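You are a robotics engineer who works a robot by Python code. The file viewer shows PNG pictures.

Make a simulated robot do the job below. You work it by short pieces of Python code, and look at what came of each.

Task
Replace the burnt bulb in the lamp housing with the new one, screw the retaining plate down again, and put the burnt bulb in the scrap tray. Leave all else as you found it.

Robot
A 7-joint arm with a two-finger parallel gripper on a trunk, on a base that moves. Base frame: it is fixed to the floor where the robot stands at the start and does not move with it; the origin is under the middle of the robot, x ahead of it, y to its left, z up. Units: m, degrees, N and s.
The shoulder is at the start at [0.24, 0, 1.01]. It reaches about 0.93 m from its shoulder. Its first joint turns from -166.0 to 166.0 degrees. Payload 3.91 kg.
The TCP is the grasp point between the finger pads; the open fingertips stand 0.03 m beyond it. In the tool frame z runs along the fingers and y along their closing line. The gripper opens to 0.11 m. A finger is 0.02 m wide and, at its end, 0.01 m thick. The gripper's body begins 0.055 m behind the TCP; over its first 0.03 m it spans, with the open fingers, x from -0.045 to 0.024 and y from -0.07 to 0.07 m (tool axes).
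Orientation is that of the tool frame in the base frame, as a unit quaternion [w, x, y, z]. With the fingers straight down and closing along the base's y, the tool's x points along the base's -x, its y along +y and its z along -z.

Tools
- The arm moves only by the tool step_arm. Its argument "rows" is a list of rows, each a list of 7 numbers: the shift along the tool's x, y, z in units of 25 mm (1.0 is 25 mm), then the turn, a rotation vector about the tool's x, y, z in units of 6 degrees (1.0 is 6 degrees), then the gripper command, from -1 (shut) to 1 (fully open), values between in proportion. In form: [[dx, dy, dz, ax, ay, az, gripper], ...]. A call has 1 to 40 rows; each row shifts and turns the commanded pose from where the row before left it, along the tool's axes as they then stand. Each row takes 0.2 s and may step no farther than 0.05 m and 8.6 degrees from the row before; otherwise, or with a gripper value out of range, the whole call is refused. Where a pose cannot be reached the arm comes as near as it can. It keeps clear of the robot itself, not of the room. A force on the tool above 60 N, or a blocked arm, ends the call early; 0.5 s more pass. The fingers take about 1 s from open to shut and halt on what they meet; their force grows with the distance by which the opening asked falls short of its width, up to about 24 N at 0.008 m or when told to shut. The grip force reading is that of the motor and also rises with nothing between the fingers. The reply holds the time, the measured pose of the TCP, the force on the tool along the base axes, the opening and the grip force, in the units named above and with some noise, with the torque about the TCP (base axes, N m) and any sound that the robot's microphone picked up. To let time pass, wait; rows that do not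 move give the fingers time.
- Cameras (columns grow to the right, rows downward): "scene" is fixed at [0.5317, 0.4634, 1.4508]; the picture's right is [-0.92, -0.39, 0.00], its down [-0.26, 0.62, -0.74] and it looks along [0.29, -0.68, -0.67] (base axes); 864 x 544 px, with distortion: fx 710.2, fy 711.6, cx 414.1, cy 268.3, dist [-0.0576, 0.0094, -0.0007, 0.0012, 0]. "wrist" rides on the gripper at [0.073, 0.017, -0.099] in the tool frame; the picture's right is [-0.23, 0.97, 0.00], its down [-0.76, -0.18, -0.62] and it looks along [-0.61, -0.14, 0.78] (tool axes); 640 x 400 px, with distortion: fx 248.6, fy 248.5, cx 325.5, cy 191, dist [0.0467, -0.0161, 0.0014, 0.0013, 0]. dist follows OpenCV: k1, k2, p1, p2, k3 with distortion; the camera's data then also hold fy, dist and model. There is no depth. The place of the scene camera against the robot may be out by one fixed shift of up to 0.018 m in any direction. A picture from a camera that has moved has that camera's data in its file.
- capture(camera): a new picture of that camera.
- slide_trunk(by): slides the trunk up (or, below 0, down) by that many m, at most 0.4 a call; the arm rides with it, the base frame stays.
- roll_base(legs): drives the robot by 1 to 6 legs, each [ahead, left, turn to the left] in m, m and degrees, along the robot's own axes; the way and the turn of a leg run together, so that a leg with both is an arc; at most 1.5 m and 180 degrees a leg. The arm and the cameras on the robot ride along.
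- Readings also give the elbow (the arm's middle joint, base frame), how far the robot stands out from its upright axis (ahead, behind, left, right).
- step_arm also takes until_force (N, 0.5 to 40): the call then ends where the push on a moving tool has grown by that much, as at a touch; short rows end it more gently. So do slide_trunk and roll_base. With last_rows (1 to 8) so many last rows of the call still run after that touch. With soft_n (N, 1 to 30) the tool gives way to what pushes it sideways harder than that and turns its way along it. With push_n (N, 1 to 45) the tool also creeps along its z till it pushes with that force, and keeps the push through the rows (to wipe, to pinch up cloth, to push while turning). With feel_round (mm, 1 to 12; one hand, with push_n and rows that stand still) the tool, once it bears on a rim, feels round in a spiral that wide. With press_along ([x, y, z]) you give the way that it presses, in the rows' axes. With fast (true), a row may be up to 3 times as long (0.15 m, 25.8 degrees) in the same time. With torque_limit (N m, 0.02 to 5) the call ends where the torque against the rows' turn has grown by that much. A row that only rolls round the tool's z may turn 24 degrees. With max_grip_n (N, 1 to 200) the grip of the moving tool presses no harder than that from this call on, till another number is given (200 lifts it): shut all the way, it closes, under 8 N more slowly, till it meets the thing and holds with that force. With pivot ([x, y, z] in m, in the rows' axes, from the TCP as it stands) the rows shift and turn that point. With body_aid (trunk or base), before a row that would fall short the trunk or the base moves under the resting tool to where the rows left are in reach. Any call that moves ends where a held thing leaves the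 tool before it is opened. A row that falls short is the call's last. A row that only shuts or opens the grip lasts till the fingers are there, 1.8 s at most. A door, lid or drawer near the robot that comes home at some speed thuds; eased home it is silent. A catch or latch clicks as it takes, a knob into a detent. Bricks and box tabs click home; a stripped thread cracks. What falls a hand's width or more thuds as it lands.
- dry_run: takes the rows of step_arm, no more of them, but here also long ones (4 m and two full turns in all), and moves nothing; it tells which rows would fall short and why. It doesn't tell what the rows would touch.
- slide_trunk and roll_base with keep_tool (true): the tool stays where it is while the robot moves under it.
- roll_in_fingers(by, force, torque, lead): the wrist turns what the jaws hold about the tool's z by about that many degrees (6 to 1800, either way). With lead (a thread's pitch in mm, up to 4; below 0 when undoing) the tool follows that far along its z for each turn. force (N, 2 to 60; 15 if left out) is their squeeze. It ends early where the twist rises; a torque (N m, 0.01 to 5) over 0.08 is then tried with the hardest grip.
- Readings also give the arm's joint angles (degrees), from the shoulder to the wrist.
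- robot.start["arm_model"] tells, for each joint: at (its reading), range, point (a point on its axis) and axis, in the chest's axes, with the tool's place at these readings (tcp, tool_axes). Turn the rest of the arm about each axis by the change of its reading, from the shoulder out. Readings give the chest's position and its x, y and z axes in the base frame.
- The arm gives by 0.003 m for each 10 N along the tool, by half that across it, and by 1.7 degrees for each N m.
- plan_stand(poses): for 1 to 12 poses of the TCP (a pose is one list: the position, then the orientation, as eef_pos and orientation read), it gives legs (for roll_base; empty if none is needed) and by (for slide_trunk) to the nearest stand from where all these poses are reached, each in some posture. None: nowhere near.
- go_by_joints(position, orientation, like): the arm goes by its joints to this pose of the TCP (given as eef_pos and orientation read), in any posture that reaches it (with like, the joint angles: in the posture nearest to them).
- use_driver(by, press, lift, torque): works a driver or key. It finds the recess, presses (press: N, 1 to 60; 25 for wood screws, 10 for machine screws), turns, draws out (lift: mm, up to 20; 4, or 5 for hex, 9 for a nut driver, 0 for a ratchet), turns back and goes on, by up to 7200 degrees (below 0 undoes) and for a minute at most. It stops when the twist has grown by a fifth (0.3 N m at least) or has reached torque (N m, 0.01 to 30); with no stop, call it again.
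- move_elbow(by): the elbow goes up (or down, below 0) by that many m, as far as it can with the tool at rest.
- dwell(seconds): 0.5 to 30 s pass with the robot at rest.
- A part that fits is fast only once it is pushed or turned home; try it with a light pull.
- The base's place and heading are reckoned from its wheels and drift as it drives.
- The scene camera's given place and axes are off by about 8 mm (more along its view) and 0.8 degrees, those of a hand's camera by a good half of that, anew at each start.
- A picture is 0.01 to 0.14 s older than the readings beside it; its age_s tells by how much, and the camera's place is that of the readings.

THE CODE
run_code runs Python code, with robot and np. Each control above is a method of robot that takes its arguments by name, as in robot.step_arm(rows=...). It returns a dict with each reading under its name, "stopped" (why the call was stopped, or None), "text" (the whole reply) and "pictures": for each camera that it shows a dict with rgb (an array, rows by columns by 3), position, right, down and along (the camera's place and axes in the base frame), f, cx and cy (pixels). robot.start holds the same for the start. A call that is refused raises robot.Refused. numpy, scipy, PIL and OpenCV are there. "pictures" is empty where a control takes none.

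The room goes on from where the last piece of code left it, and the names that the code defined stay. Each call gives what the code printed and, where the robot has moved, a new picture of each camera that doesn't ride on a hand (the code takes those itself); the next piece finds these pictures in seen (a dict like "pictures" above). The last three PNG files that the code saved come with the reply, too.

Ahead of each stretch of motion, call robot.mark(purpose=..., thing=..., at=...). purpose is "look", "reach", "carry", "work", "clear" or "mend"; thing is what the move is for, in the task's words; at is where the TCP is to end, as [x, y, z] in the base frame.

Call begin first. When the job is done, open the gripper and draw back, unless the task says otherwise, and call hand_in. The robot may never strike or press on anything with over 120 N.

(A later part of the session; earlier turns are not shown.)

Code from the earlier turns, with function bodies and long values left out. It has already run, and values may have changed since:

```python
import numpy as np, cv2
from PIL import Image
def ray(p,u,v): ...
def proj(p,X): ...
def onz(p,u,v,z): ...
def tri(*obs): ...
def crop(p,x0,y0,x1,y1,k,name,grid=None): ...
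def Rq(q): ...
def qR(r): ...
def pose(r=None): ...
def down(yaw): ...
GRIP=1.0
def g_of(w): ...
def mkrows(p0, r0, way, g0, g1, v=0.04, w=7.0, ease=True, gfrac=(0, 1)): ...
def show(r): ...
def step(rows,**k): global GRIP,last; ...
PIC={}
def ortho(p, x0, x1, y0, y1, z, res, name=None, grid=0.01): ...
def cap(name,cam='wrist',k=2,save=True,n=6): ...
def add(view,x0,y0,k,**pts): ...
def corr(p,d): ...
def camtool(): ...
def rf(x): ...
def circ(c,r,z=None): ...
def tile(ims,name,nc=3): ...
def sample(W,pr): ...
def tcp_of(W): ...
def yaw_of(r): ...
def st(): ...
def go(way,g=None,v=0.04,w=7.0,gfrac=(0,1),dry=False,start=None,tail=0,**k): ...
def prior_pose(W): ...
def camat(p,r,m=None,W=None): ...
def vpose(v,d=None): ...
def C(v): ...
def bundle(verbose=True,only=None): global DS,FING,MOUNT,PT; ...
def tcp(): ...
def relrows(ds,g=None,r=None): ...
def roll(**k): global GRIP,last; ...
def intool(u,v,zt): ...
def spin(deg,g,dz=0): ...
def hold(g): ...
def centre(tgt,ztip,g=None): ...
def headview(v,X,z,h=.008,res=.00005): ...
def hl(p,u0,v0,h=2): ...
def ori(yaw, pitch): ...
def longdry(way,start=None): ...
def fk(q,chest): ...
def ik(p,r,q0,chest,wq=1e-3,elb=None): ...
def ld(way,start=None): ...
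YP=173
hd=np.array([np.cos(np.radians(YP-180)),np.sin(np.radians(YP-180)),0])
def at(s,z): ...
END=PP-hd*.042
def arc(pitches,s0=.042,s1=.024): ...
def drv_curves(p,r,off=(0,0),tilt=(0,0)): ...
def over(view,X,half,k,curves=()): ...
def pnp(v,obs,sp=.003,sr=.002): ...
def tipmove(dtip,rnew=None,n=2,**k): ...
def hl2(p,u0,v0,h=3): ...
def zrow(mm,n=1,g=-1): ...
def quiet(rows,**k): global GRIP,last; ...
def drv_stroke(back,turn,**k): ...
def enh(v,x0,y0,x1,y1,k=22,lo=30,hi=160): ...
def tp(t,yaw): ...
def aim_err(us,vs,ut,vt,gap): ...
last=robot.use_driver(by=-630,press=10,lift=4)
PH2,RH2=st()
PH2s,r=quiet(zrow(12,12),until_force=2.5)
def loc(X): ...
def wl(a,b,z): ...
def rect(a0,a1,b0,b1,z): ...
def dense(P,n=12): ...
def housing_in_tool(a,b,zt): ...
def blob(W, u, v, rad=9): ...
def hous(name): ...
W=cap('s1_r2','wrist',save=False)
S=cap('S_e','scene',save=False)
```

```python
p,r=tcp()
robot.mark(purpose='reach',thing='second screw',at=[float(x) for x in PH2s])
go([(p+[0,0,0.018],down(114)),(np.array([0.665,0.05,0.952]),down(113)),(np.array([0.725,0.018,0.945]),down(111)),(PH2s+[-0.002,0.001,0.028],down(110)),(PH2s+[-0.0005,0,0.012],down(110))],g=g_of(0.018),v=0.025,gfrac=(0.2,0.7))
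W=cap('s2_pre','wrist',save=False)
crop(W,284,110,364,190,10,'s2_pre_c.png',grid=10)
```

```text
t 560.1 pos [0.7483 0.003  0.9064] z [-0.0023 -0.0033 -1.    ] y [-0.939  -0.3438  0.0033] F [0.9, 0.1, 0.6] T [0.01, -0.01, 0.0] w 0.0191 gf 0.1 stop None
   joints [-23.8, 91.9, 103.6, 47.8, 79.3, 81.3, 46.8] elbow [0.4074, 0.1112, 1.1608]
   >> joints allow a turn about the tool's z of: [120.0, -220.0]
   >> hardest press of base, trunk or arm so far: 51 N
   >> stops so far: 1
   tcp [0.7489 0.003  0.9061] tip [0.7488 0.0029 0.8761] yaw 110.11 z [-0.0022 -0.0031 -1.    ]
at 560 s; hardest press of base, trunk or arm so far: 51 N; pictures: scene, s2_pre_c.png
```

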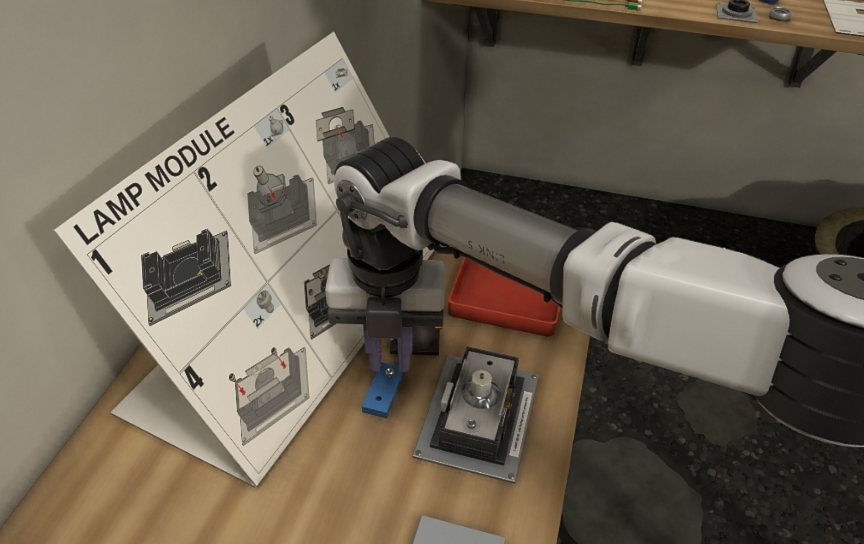

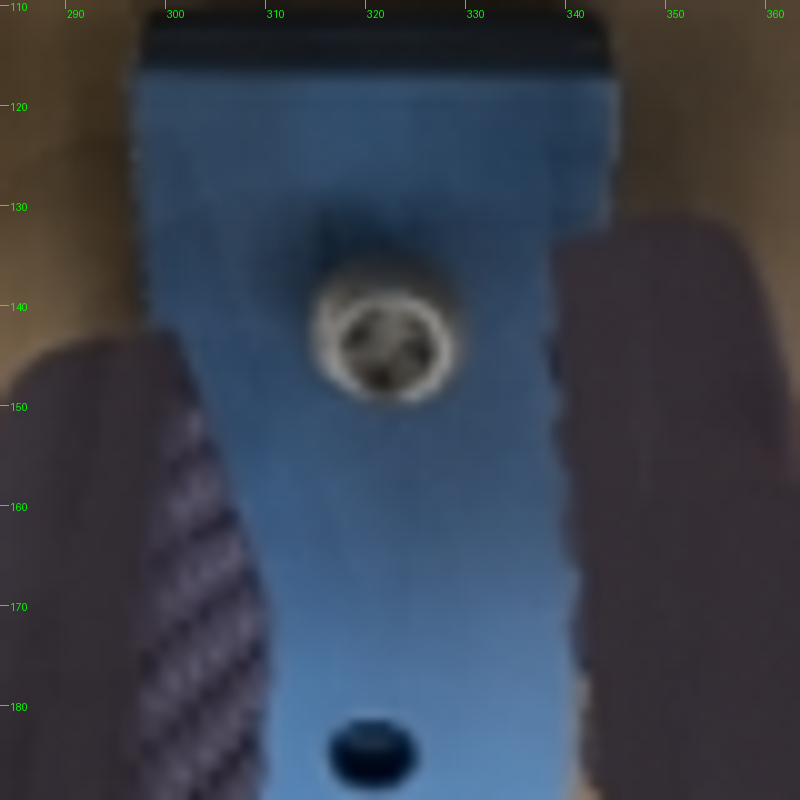

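```python
p,r=tcp()
q=intool(322.2,144,p[2]-0.867); print(q,p+r.apply(q))
d=np.array([q[0]*0.8,q[1]*0.8,0]); dz=p[2]-0.8938
rows=[[d[0]/.025,d[1]/.025,dz/2/.025,0,0,0,GRIP],[0,0,dz/4/.025,0,0,0,GRIP],[0,0,dz/4/.025,0,0,0,GRIP]]
quiet(rows,until_force=4)
W=cap('s2_at','wrist',save=False)
crop(W,284,120,364,200,10,'s2_at_c.png',grid=10)
```

```text
[ 0.001  -0.0007  0.0391] [0.7498 0.0021 0.867 ]
t 561.2 tcp [0.7498 0.0033 0.8944] yaw 110 F [0.5, 0.3, -0.2] Tz 0.0 w 0.0191 0.1 j2 90.8  []
at 561 s; hardest press of base, trunk or arm so far: 51 N; pictures: scene, s2_at_c.png
```

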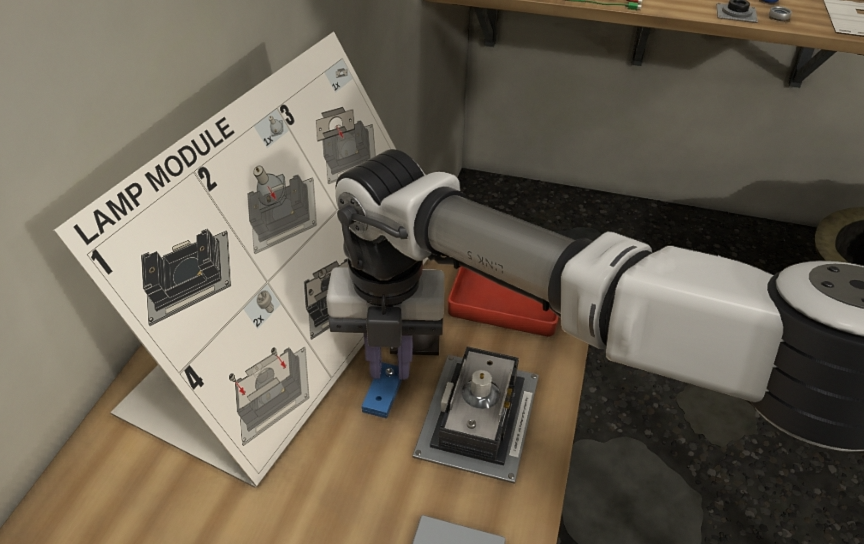

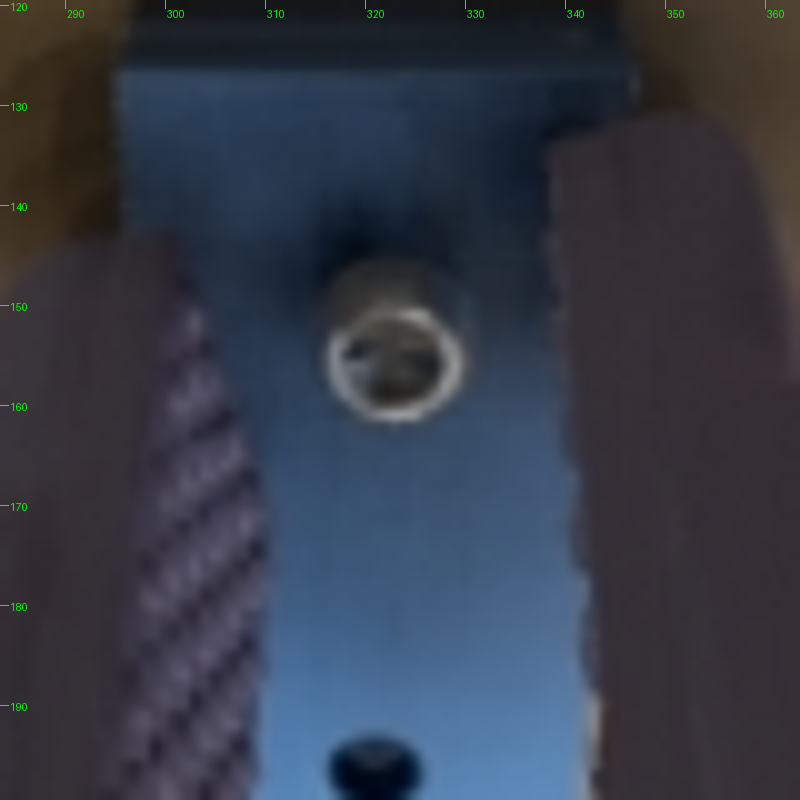

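```python
quiet(hold(-1))
p,r=tcp()
B=np.array([0.6485,-0.0316,0.934])
robot.mark(purpose='carry',thing='second screw to the right hole of the plate',at=[0.6485,-0.0316,0.922])
if 0.006<last['width']<0.0095:
    go([(p+[0,0,0.015],r),(p+[-0.005,-0.002,0.042],r),(np.array([0.70,-0.025,0.952]),down(113)),(B+[0.004,0,0.013],down(118)),(B,down(118))],v=0.022)
    W=cap('s2_B','wrist',save=False)
    crop(W,284,110,364,190,10,'s2_B_c.png',grid=10)
    S=cap('S_f','scene',save=False)
    crop(S,455,320,525,390,12,'S_f_c.png',grid=10)
```

```text
t 562.2 tcp [0.7501 0.0033 0.8946] yaw 110 F [1.2, 0.6, 0.1] Tz 0.0 w 0.0077 23.7 j2 90.9  []
t 564.4 pos [ 0.6472 -0.035   0.9336] z [ 0.  0. -1.] y [-0.883  -0.4694  0.    ] F [0.6, -0.1, 1.1] T [0.0, 0.0, 0.0] w 0.0077 gf 23.6 stop None
   joints [-37.2, 98.9, 102.8, 83.2, 79.4, 78.5, 17.9] elbow [0.3695, 0.1866, 1.2042]
   >> joints allow a turn about the tool's z of: [150.0, -200.0]
   >> hardest press of base, trunk or arm so far: 51 N
   >> stops so far: 1
   tcp [ 0.6476 -0.0345  0.9337] tip [ 0.6476 -0.0345  0.9037] yaw 118.07 z [-0.0004 -0.0001 -1.    ]
at 564 s; hardest press of base, trunk or arm so far: 51 N; pictures: scene, s2_B_c.png, S_f_c.png
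```

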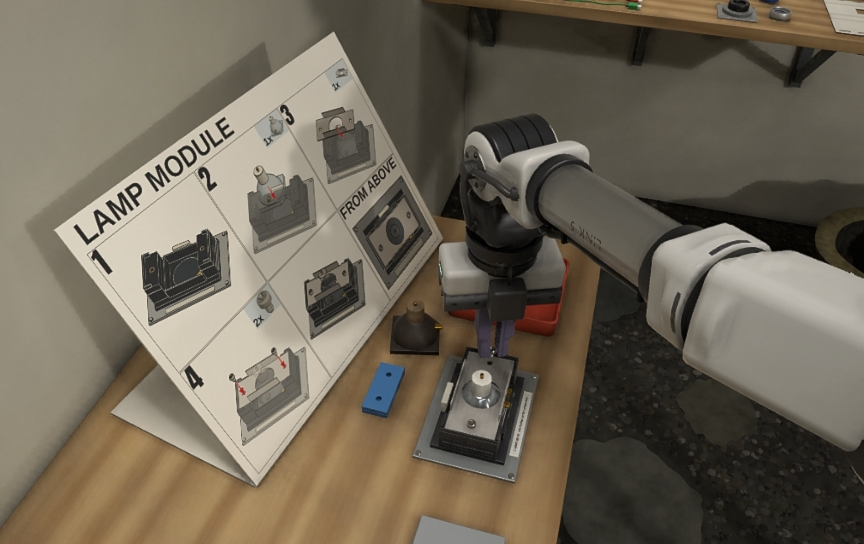

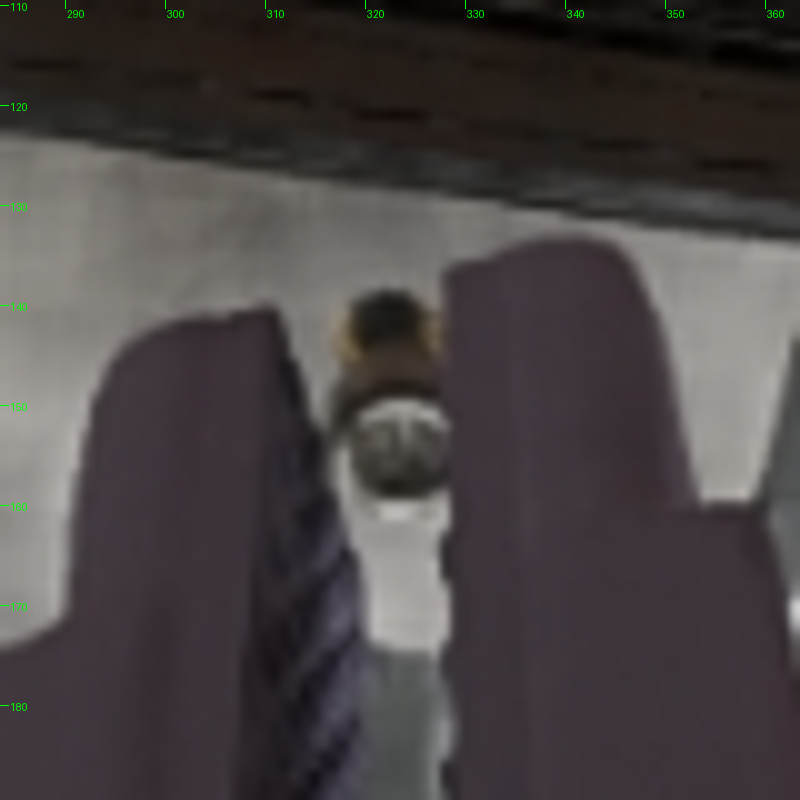

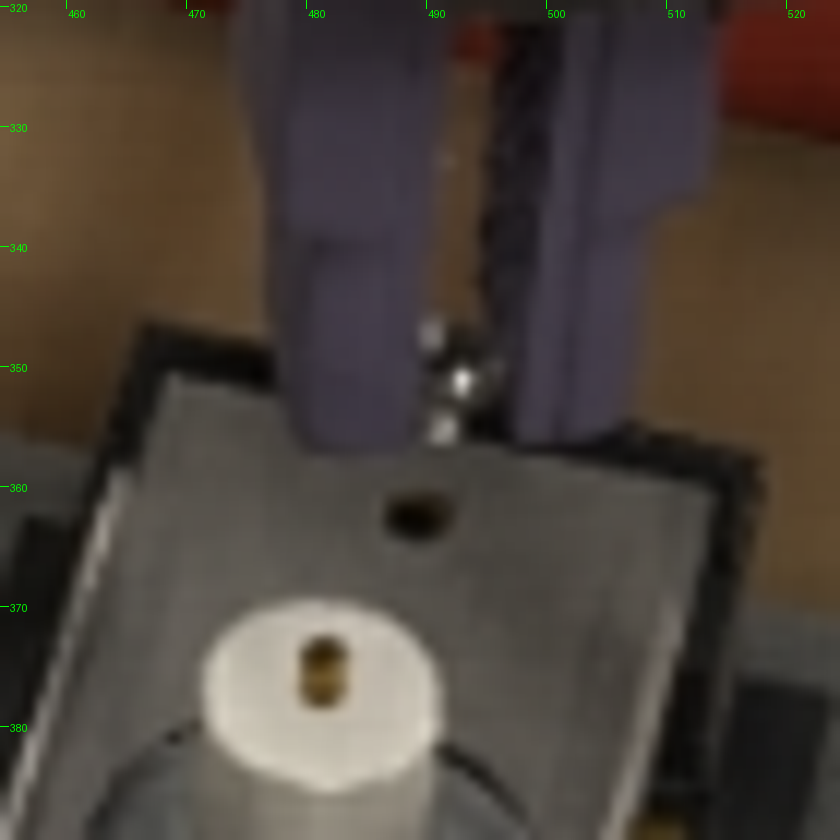

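```python
p,r=tcp()
qi=intool(322.3,141.8,p[2]-0.8855); qp=intool(322.2,142.8,p[2]-0.887); qs=intool(323.5,155,0.027)
print(qi,qp,qs,p+r.apply(qi))
d=(qi+qp)/2-np.array([qs[0]-0.0003,qs[1]-0.0002,0]); print(d)
rows=[[d[0]*0.85/.025,d[1]*0.85/.025,0.003/.025,0,0,0,-1],[0,0,0.003/.025,0,0,0,-1]]
p,r=quiet(rows,until_force=2.5)
W=cap('s2_B2','wrist',save=False)
crop(W,294,120,354,180,14,'s2_B2_c.png',grid=10)
S=cap('S_g','scene',save=False)
crop(S,465,335,515,385,16,'S_g_c.png',grid=10)
```

```text
[-0.0022 -0.0015  0.0482] [-0.0021 -0.0016  0.0467] [ 0.0005 -0.      0.027 ] [ 0.6479 -0.0319  0.8855]
[-0.0024 -0.0013  0.0474]
t 565.1 tcp [ 0.6479 -0.0303  0.9272] yaw 118 F [-0.3, -0.5, 0.6] Tz -0.01 w 0.0077 23.7 j2 98.3  []
at 565 s; hardest press of base, trunk or arm so far: 51 N; pictures: scene, s2_B2_c.png, S_g_c.png
```

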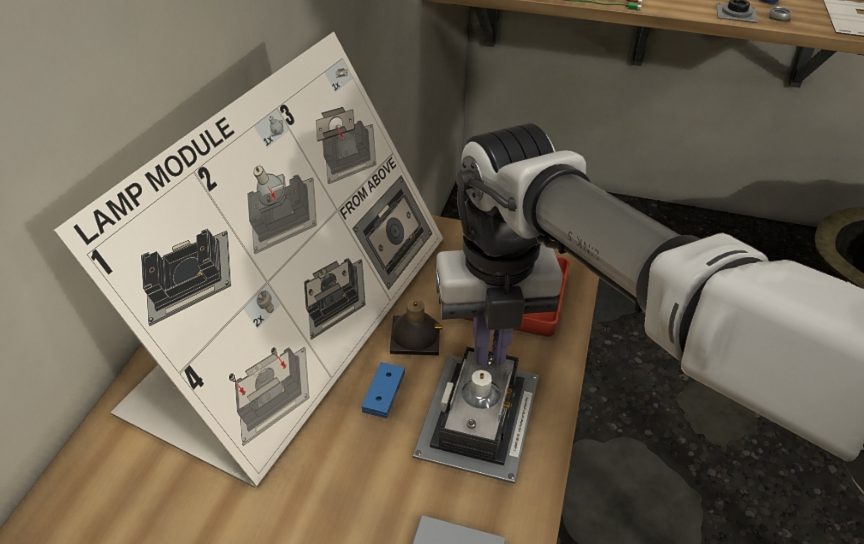

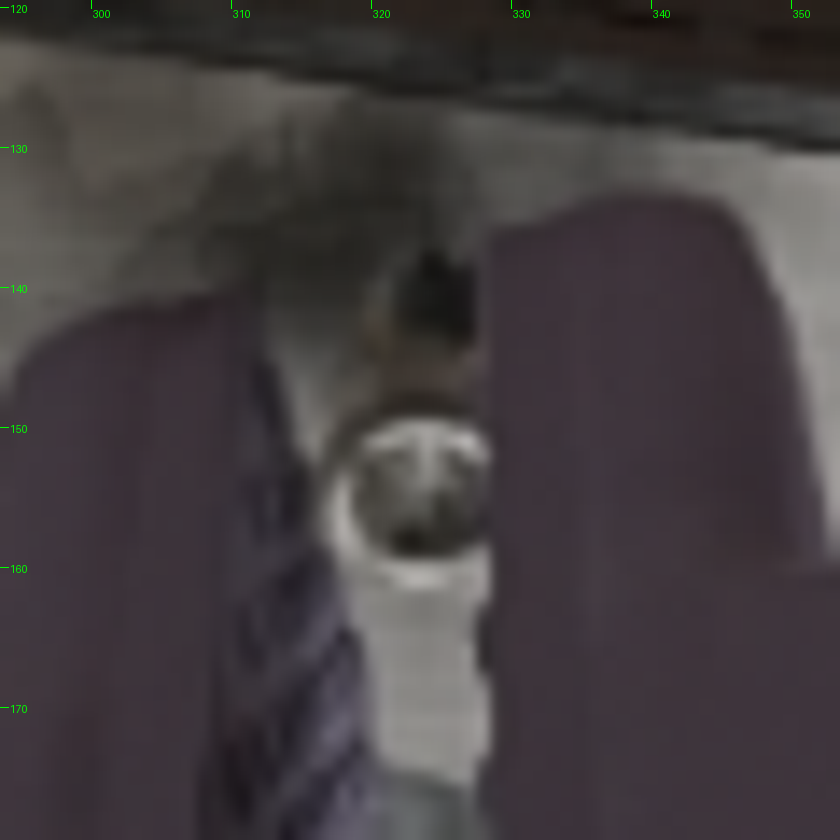

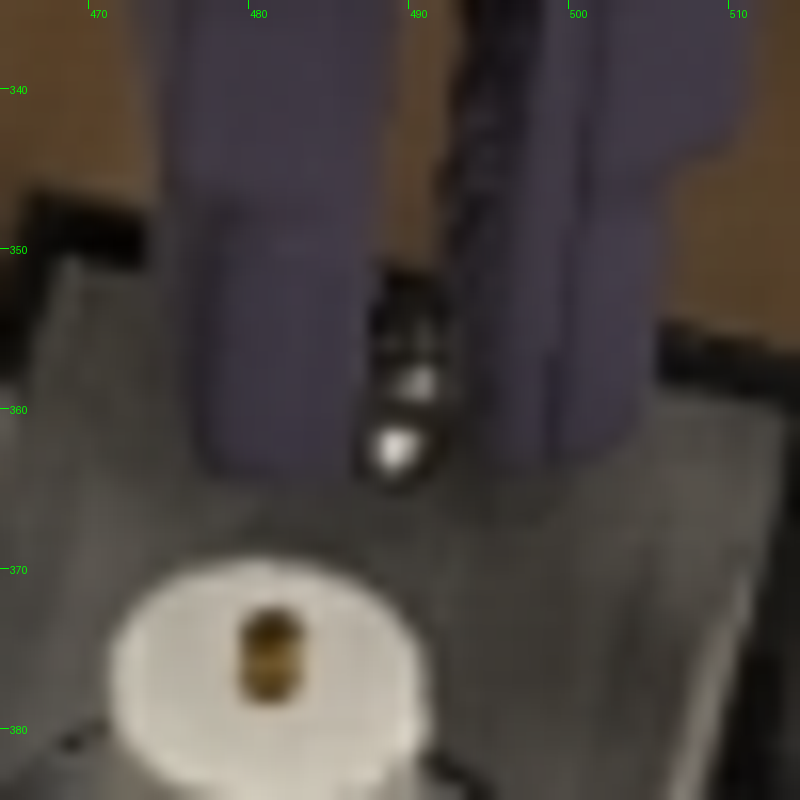

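```python
p,r=tcp()
qi=intool(324.6,141.4,p[2]-0.8855); print(qi,p+r.apply(qi))
d=qi-np.array([0.0002,-0.0002,0])
rows=[[d[0]*0.65/.025,d[1]*0.65/.025,0.001/.025,0,0,0,-1]]+zrow(5.5,4)
p,r=quiet(rows,until_force=2.5)
W=cap('s2_in','wrist',save=False)
crop(W,294,120,354,180,14,'s2_in_c.png',grid=10)
S=cap('S_h','scene',save=False)
crop(S,465,335,515,385,16,'S_h_c.png',grid=10)
```

```text
[0.001  0.0007 0.0417] [ 0.6477 -0.0315  0.8855]
t 566.5 tcp [ 0.6487 -0.0324  0.9227] yaw 118 F [1.1, 0.0, 0.0] Tz 0.01 w 0.0077 23.9 j2 98.1 stopped in row 5: the force on the tool changed by as much a []
at 567 s; hardest press of base, trunk or arm so far: 51 N; pictures: scene, s2_in_c.png, S_h_c.png
```

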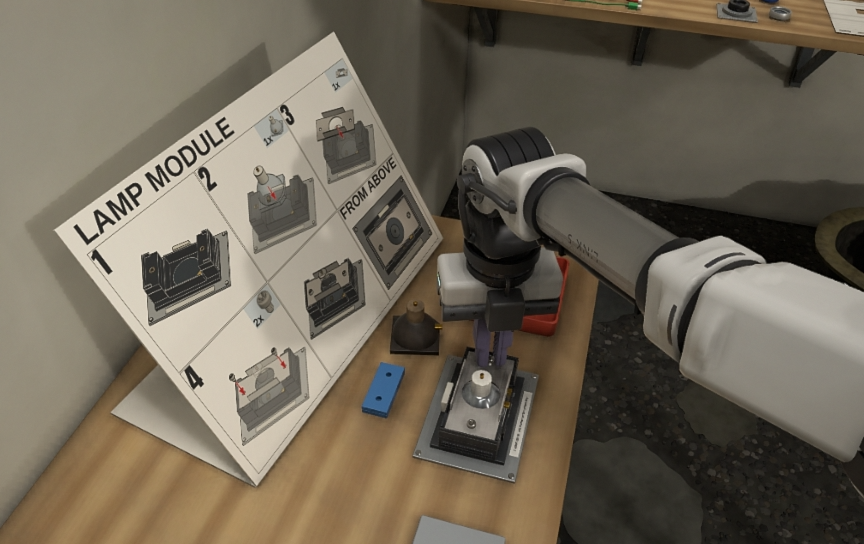

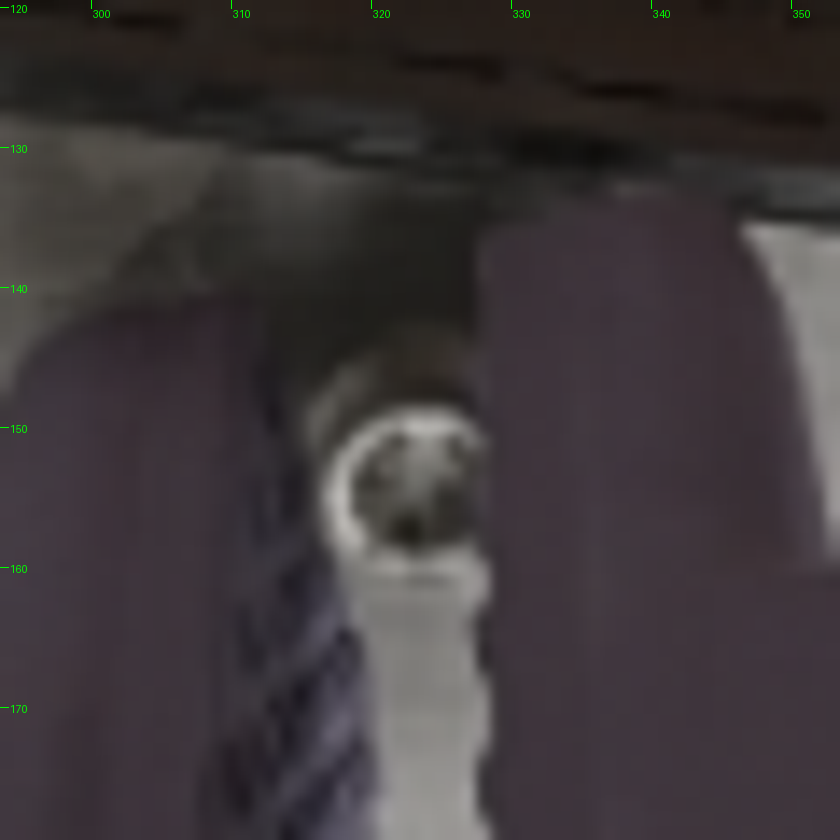

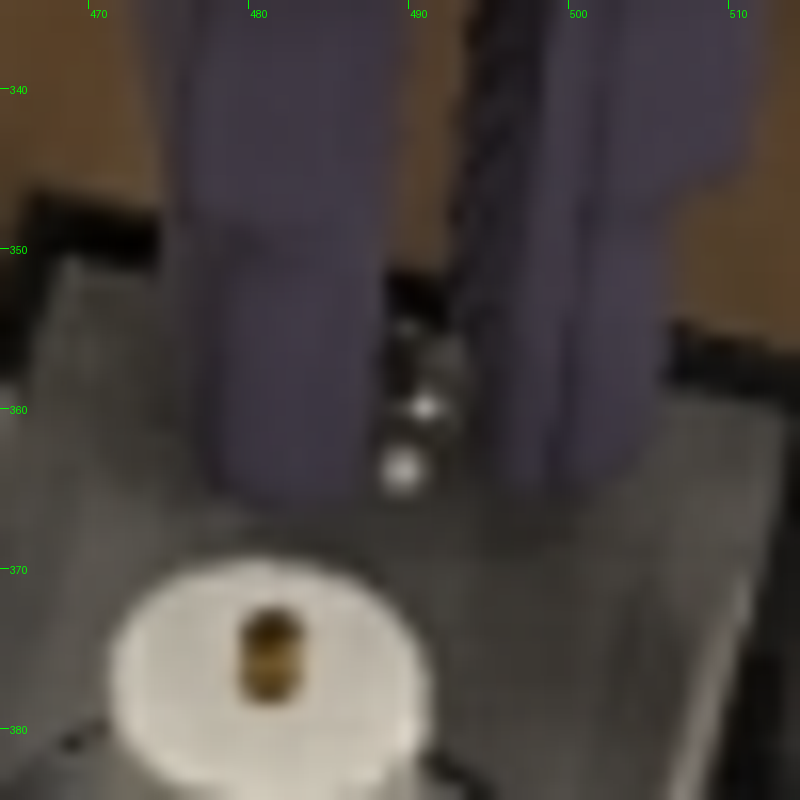

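```python
robot.mark(purpose='work',thing='second screw: start it by the fingers',at=[0.6482,-0.032,0.9203])
h0=hl2(PIC['S_h'],491,360,2); print(h0)
quiet(zrow(0.8))
roll(by=480,force=15,lead=0.8)
S=cap('S_i','scene',save=False); h1=hl2(S,491,360,2); print(h1)
crop(S,465,335,515,385,16,'S_i_c.png',grid=10)
W=cap('s2_r1','wrist',save=False)
crop(W,294,120,354,180,14,'s2_r1_c.png',grid=10)
```

```text
(np.float64(491.15), np.float64(359.94))
t 566.8 tcp [ 0.6487 -0.0325  0.9226] yaw 118 F [1.8, -1.8, -0.6] Tz -0.01 w 0.0077 23.7 j2 98.1  []
t 593.5 pos [ 0.6482 -0.0312  0.9203] z [-0.0001 -0.006  -1.    ] y [ 0.048   0.9988 -0.006 ] F [0.7, 0.0, -0.2] T [-0.02, 0.02, -0.01] w 0.0145 gf 0.0 stop None
   joints [-38.1, 94.5, 99.6, 83.0, 84.1, 80.8, 138.5] elbow [0.3692, 0.1915, 1.1776]
   >> mean force: [-0.21, 0.06, -0.1]
   >> hardest press of base, trunk or arm so far: 51 N
   >> stops so far: 1
   >> fingers rolled: 480.0
   >> strokes: 4
   tcp [ 0.648  -0.0312  0.9206] tip [ 0.648  -0.0314  0.8906] yaw -2.71 z [-0.0007 -0.0065 -1.    ]
(np.float64(492.69), np.float64(360.57))
at 594 s; hardest press of base, trunk or arm so far: 51 N; pictures: scene, S_i_c.png, s2_r1_c.png
```

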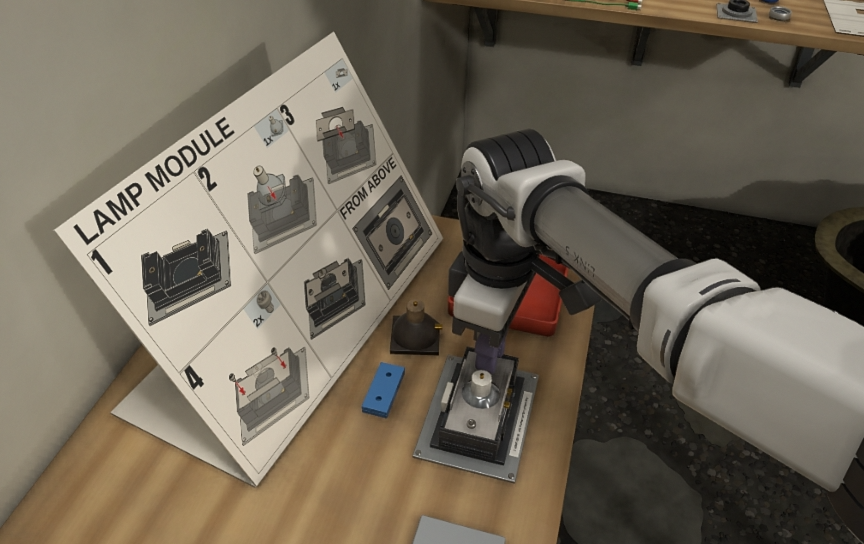

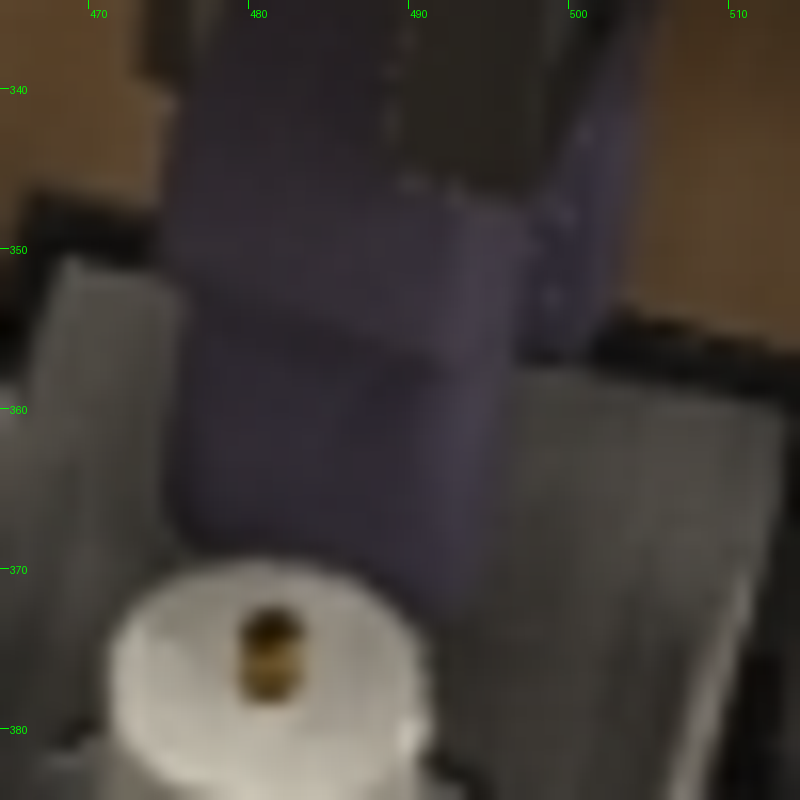

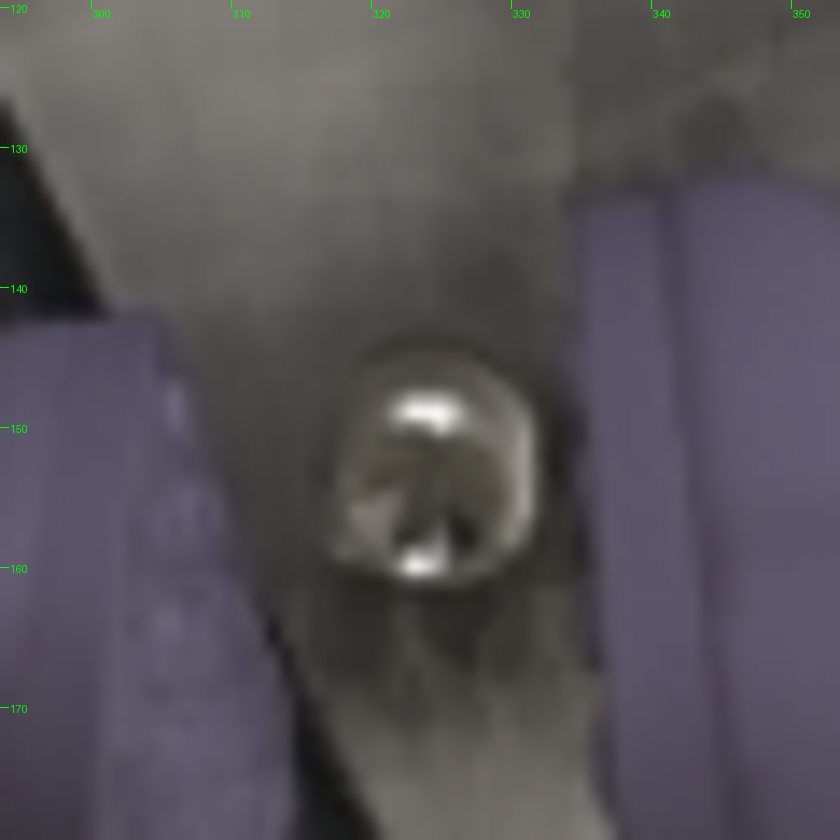

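```python
roll(by=750,force=15,lead=0.1)
S=cap('S_j','scene',save=False); h1=hl2(S,491,361,2); print(h1)
crop(S,465,335,515,385,16,'S_j_c.png',grid=10)
W=cap('s2_r2','wrist',save=False)
crop(W,294,120,354,180,14,'s2_r2_c.png',grid=10)
print(last['text'])
```

```text
t 646.9 pos [ 0.6491 -0.0315  0.9206] z [ 0.0019 -0.0006 -1.    ] y [-0.5514 -0.8342 -0.0006] F [-0.5, 0.1, 0.5] T [0.0, -0.04, -0.01] w 0.0146 gf 0.1 stop None
   joints [-37.1, 98.8, 104.9, 83.1, 79.1, 76.4, -10.3] elbow [0.3708, 0.1868, 1.2057]
   >> mean force: [0.07, 0.18, 0.05]
   >> hardest press of base, trunk or arm so far: 51 N
   >> stops so far: 1
   >> fingers rolled: 750.0
   >> strokes: 6
   tcp [ 0.6483 -0.0317  0.92  ] tip [ 0.6483 -0.0317  0.89  ] yaw 146.58 z [ 0.0015 -0.0007 -1.    ]
(np.float64(490.95), np.float64(361.71))
time_s: 646.9
eef_pos: [0.6491, -0.0315, 0.9206]
orientation: [0.0, 0.958, -0.288, 0.001]
ft_force: [-0.5, 0.1, 0.5]
mean force: [0.07, 0.18, 0.05]
wrist_torque: [0.0, -0.04, -0.01]
width: 0.0146
gripper_force: 0.1
joint angles: [-37.1, 98.8, 104.9, 83.1, 79.1, 76.4, -10.3]
elbow: [0.3708, 0.1868, 1.2057]
trunk travel left (down, up): [-0.672, 0.011]
robot x, y, heading: [-0.1799, 0.0031, 0.0]
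stands out: [0.9, 0.34, 0.34, 0.34]
chest position: [-0.0368, -0.0017, 1.1562]
chest axes: [[1.0, -0.0023, 0.0], [0.0023, 1.0, 0.0], [0.0, 0.0, 1.0]]
hardest press of base, trunk or arm so far: 51 N
stops so far: 1
fingers rolled: 750.0
strokes: 6
at 647 s; hardest press of base, trunk or arm so far: 51 N; pictures: scene, S_j_c.png, s2_r2_c.png
```

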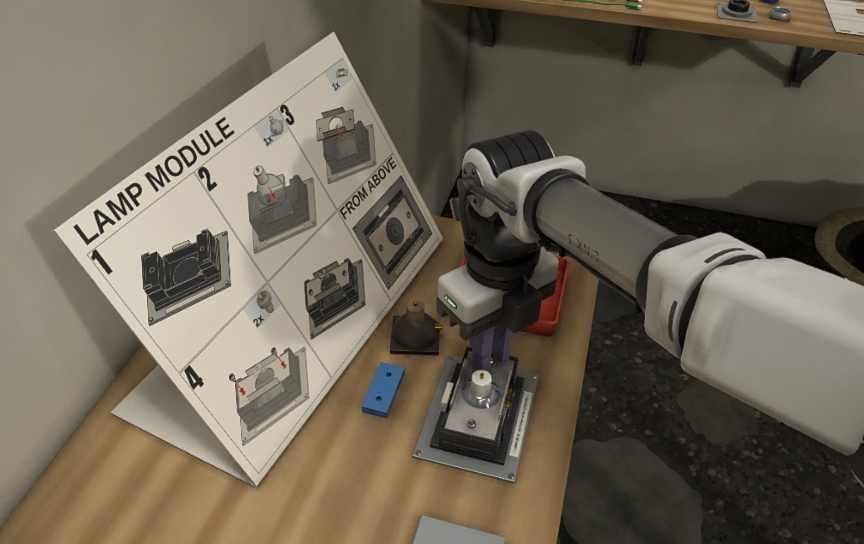

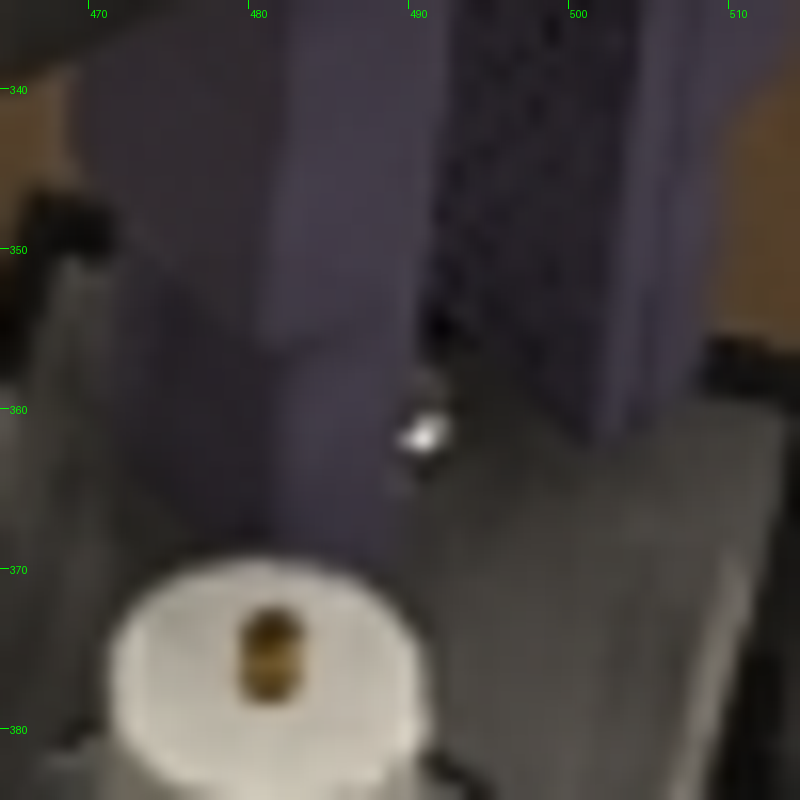

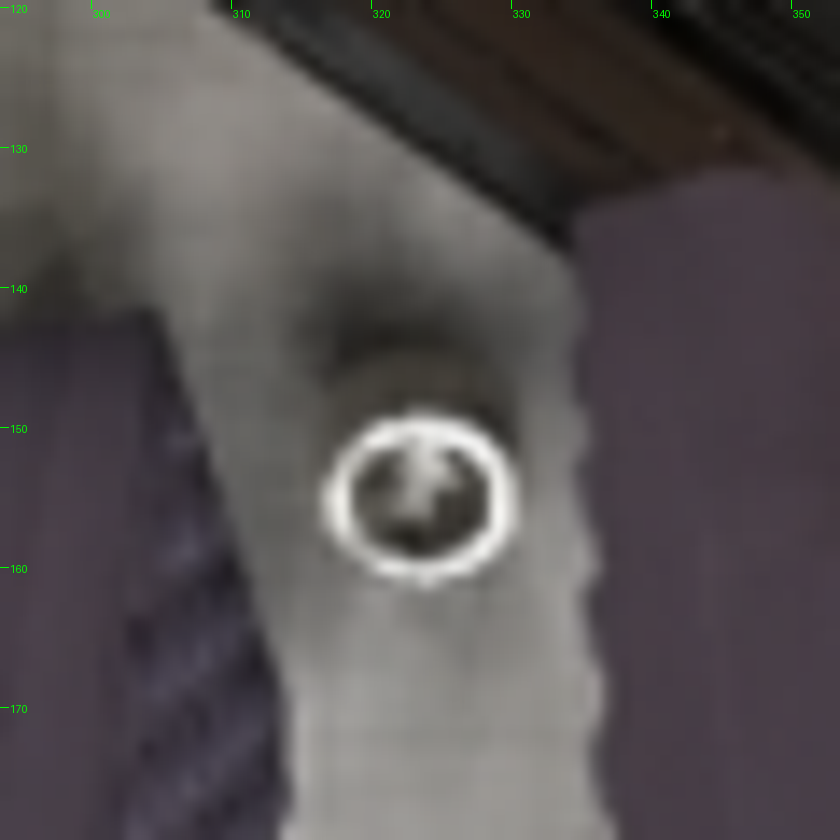

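```python
print(PH2,RH2.as_quat(),(ori(173,-87.2).inv()*RH2).as_rotvec(degrees=True),END,hd,YP)
for k in ('w25','w40','w41'): print(k,PIC[k]['tcp'][0],(ori(173,-87.2).inv()*PIC[k]['tcp'][1]).as_rotvec(degrees=True))
p,r=tcp()
way=[(p+[0,0,0.035],down(147)),(np.array([0.63,0.02,0.99]),ori(152,-12)),(np.array([0.58,0.17,0.99]),ori(165,-55)),(np.array([0.542,0.25,0.935]),ori(173,-82)),(PH2+[0,0,0.035],RH2),(PH2,RH2)]
print(ld(way,start=(p,r)))
Image.fromarray(PIC['w41']['rgb']).resize((1280,800)).save('w41.png')
```

```text
[0.5369 0.2568 0.8669] [ 0.7218 -0.0478  0.6891  0.0421] [-0.2858  0.1289  0.3119] [0.5143 0.2598 0.    ] [ 0.9925 -0.1219  0.    ] 173
w25 [0.5374 0.2563 0.8656] [-0.2996 -0.2024 -0.014 ]
w40 [0.5373 0.2571 0.8868] [-0.217  -0.3692  0.055 ]
w41 [0.5372 0.2561 0.8653] [-0.2998 -0.3641 -0.0238]
every row is in reach
at 647 s; hardest press of base, trunk or arm so far: 51 N; pictures: scene, w41.png
```

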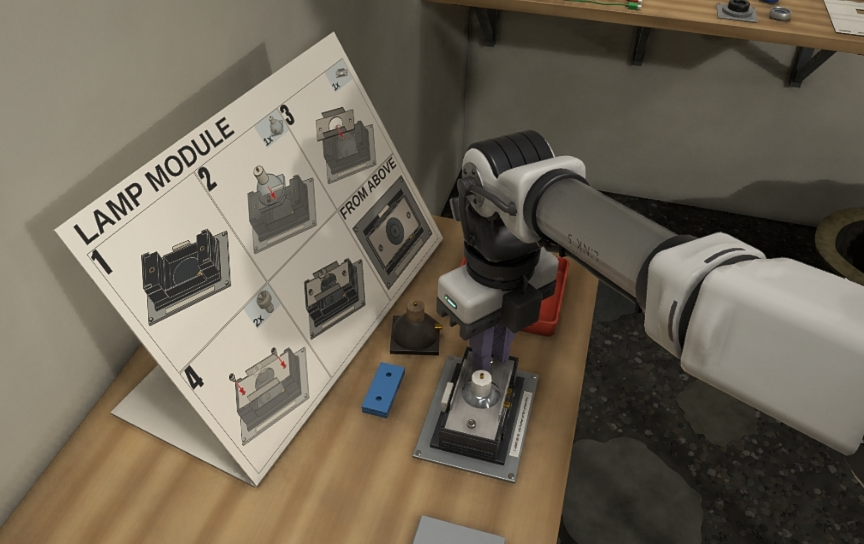

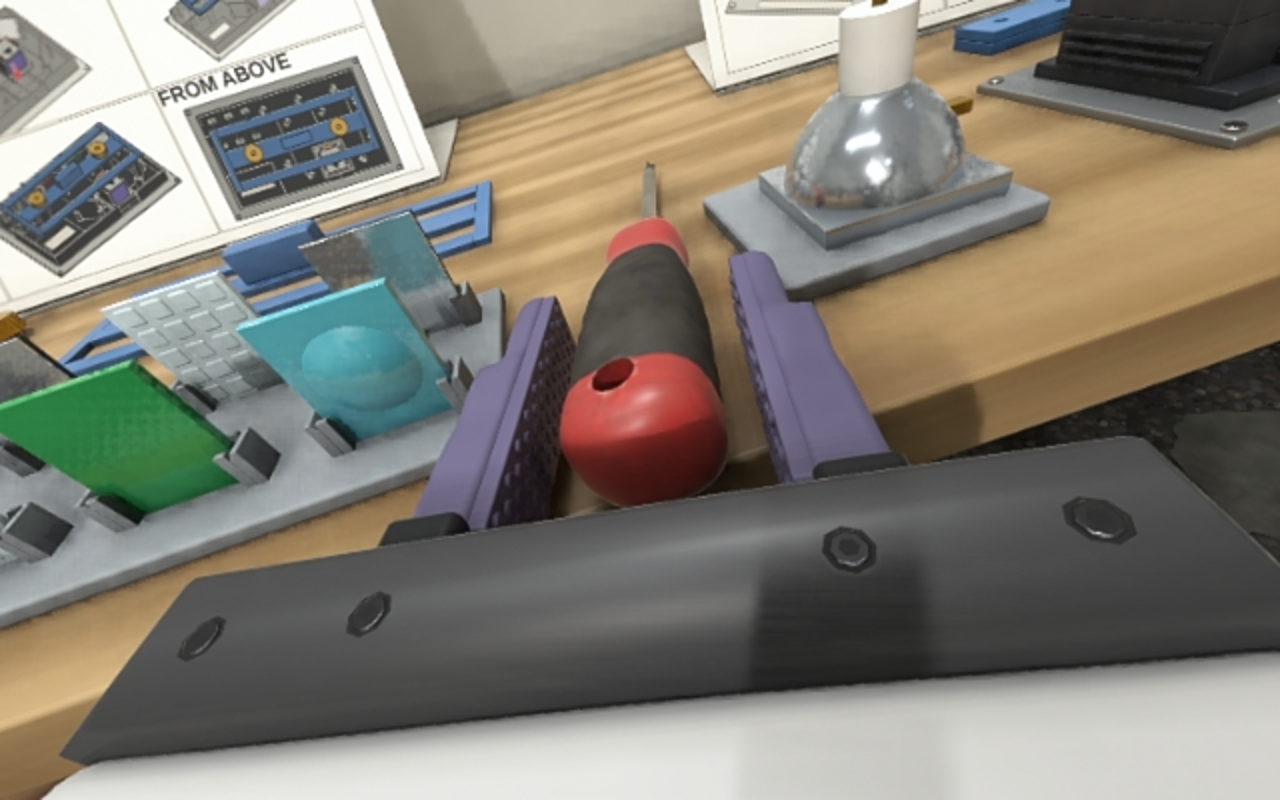

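```python
PH2n=np.array([0.5372,0.2562,0.8657])
robot.mark(purpose='reach',thing='screwdriver',at=[float(x) for x in PH2n])
go(way[:4]+[(PH2n+[0,0,0.03],RH2)],g=g_of(0.048),v=0.04,gfrac=(0.25,0.7))
W=cap('d_pre','wrist',save=True)
```

```text
t 650.6 pos [0.5377 0.256  0.8972] z [ 0.9911 -0.1239 -0.0485] y [-0.1243 -0.9922 -0.0055] F [-0.3, -0.1, 0.4] T [-0.02, 0.0, -0.02] w 0.0473 gf 0.1 stop None
   joints [-112.7, 59.5, 110.7, 111.3, 143.3, -3.1, -17.1] elbow [-0.0249, 0.2967, 0.9633]
   >> joints allow a turn about the tool's z of: [210.0, -190.0]
   >> hardest press of base, trunk or arm so far: 51 N
   >> stops so far: 1
   tcp [0.5377 0.2564 0.897 ] tip [0.5675 0.2527 0.8955] yaw 172.83 z [ 0.9911 -0.1244 -0.048 ]
at 651 s; hardest press of base, trunk or arm so far: 51 N; pictures: scene, d_pre.png
```

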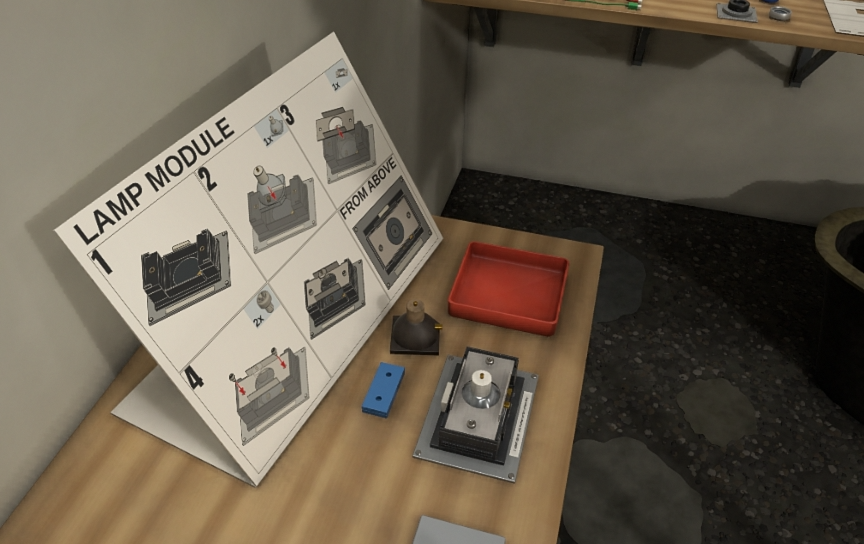

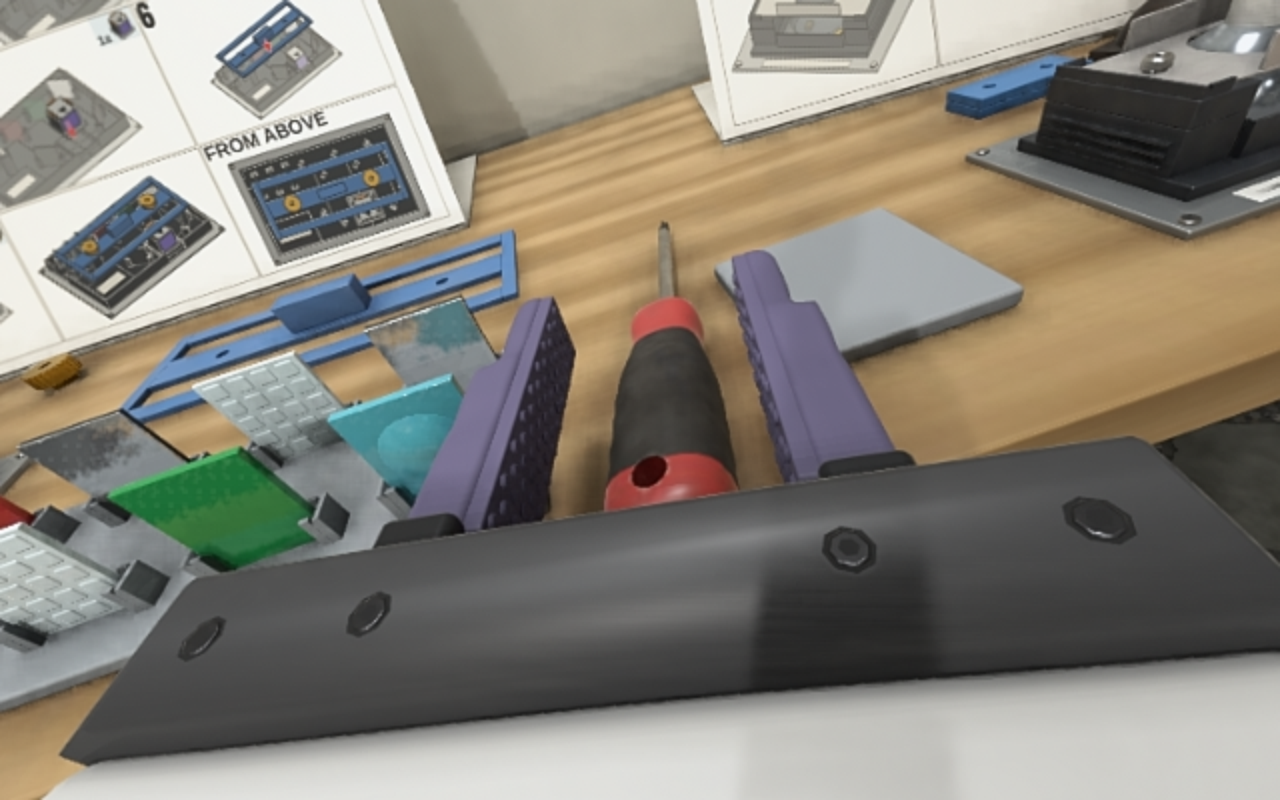

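```python
go([(PH2n+[0,0,0.008],RH2),(PH2n,RH2)],v=0.011,until_force=6)
W=cap('d_at','wrist',save=False)
a=crop(W,260,60,390,270,4,'a.png',grid=20); b=crop(PIC['w41'],260,60,390,270,4,'b.png',grid=20); c=crop(PIC['w25'],260,60,390,270,4,'c.png',grid=20)
im=Image.new('RGB',(a.width*3,a.height)); [im.paste(x,(i*a.width,0)) for i,x in enumerate((a,b,c))]; im.save('cmp.png')
import os
for f in ('a.png','b.png','c.png'): os.remove(f)
```

```text
t 652.2 pos [0.5361 0.2551 0.8649] z [ 0.9911 -0.1226 -0.0526] y [-0.1229 -0.9924 -0.0038] F [-0.4, 0.3, -0.4] T [0.01, 0.01, 0.01] w 0.0473 gf 0.0 stop None
   joints [-112.6, 58.1, 113.5, 107.9, 143.7, -6.5, -15.3] elbow [-0.0212, 0.2887, 0.9535]
   >> joints allow a turn about the tool's z of: [200.0, -190.0]
   >> hardest press of base, trunk or arm so far: 51 N
   >> stops so far: 1
   tcp [0.5367 0.2558 0.8652] tip [0.5664 0.2521 0.8637] yaw 172.85 z [ 0.991  -0.1241 -0.0498]
at 652 s; hardest press of base, trunk or arm so far: 51 N; pictures: scene, cmp.png
```

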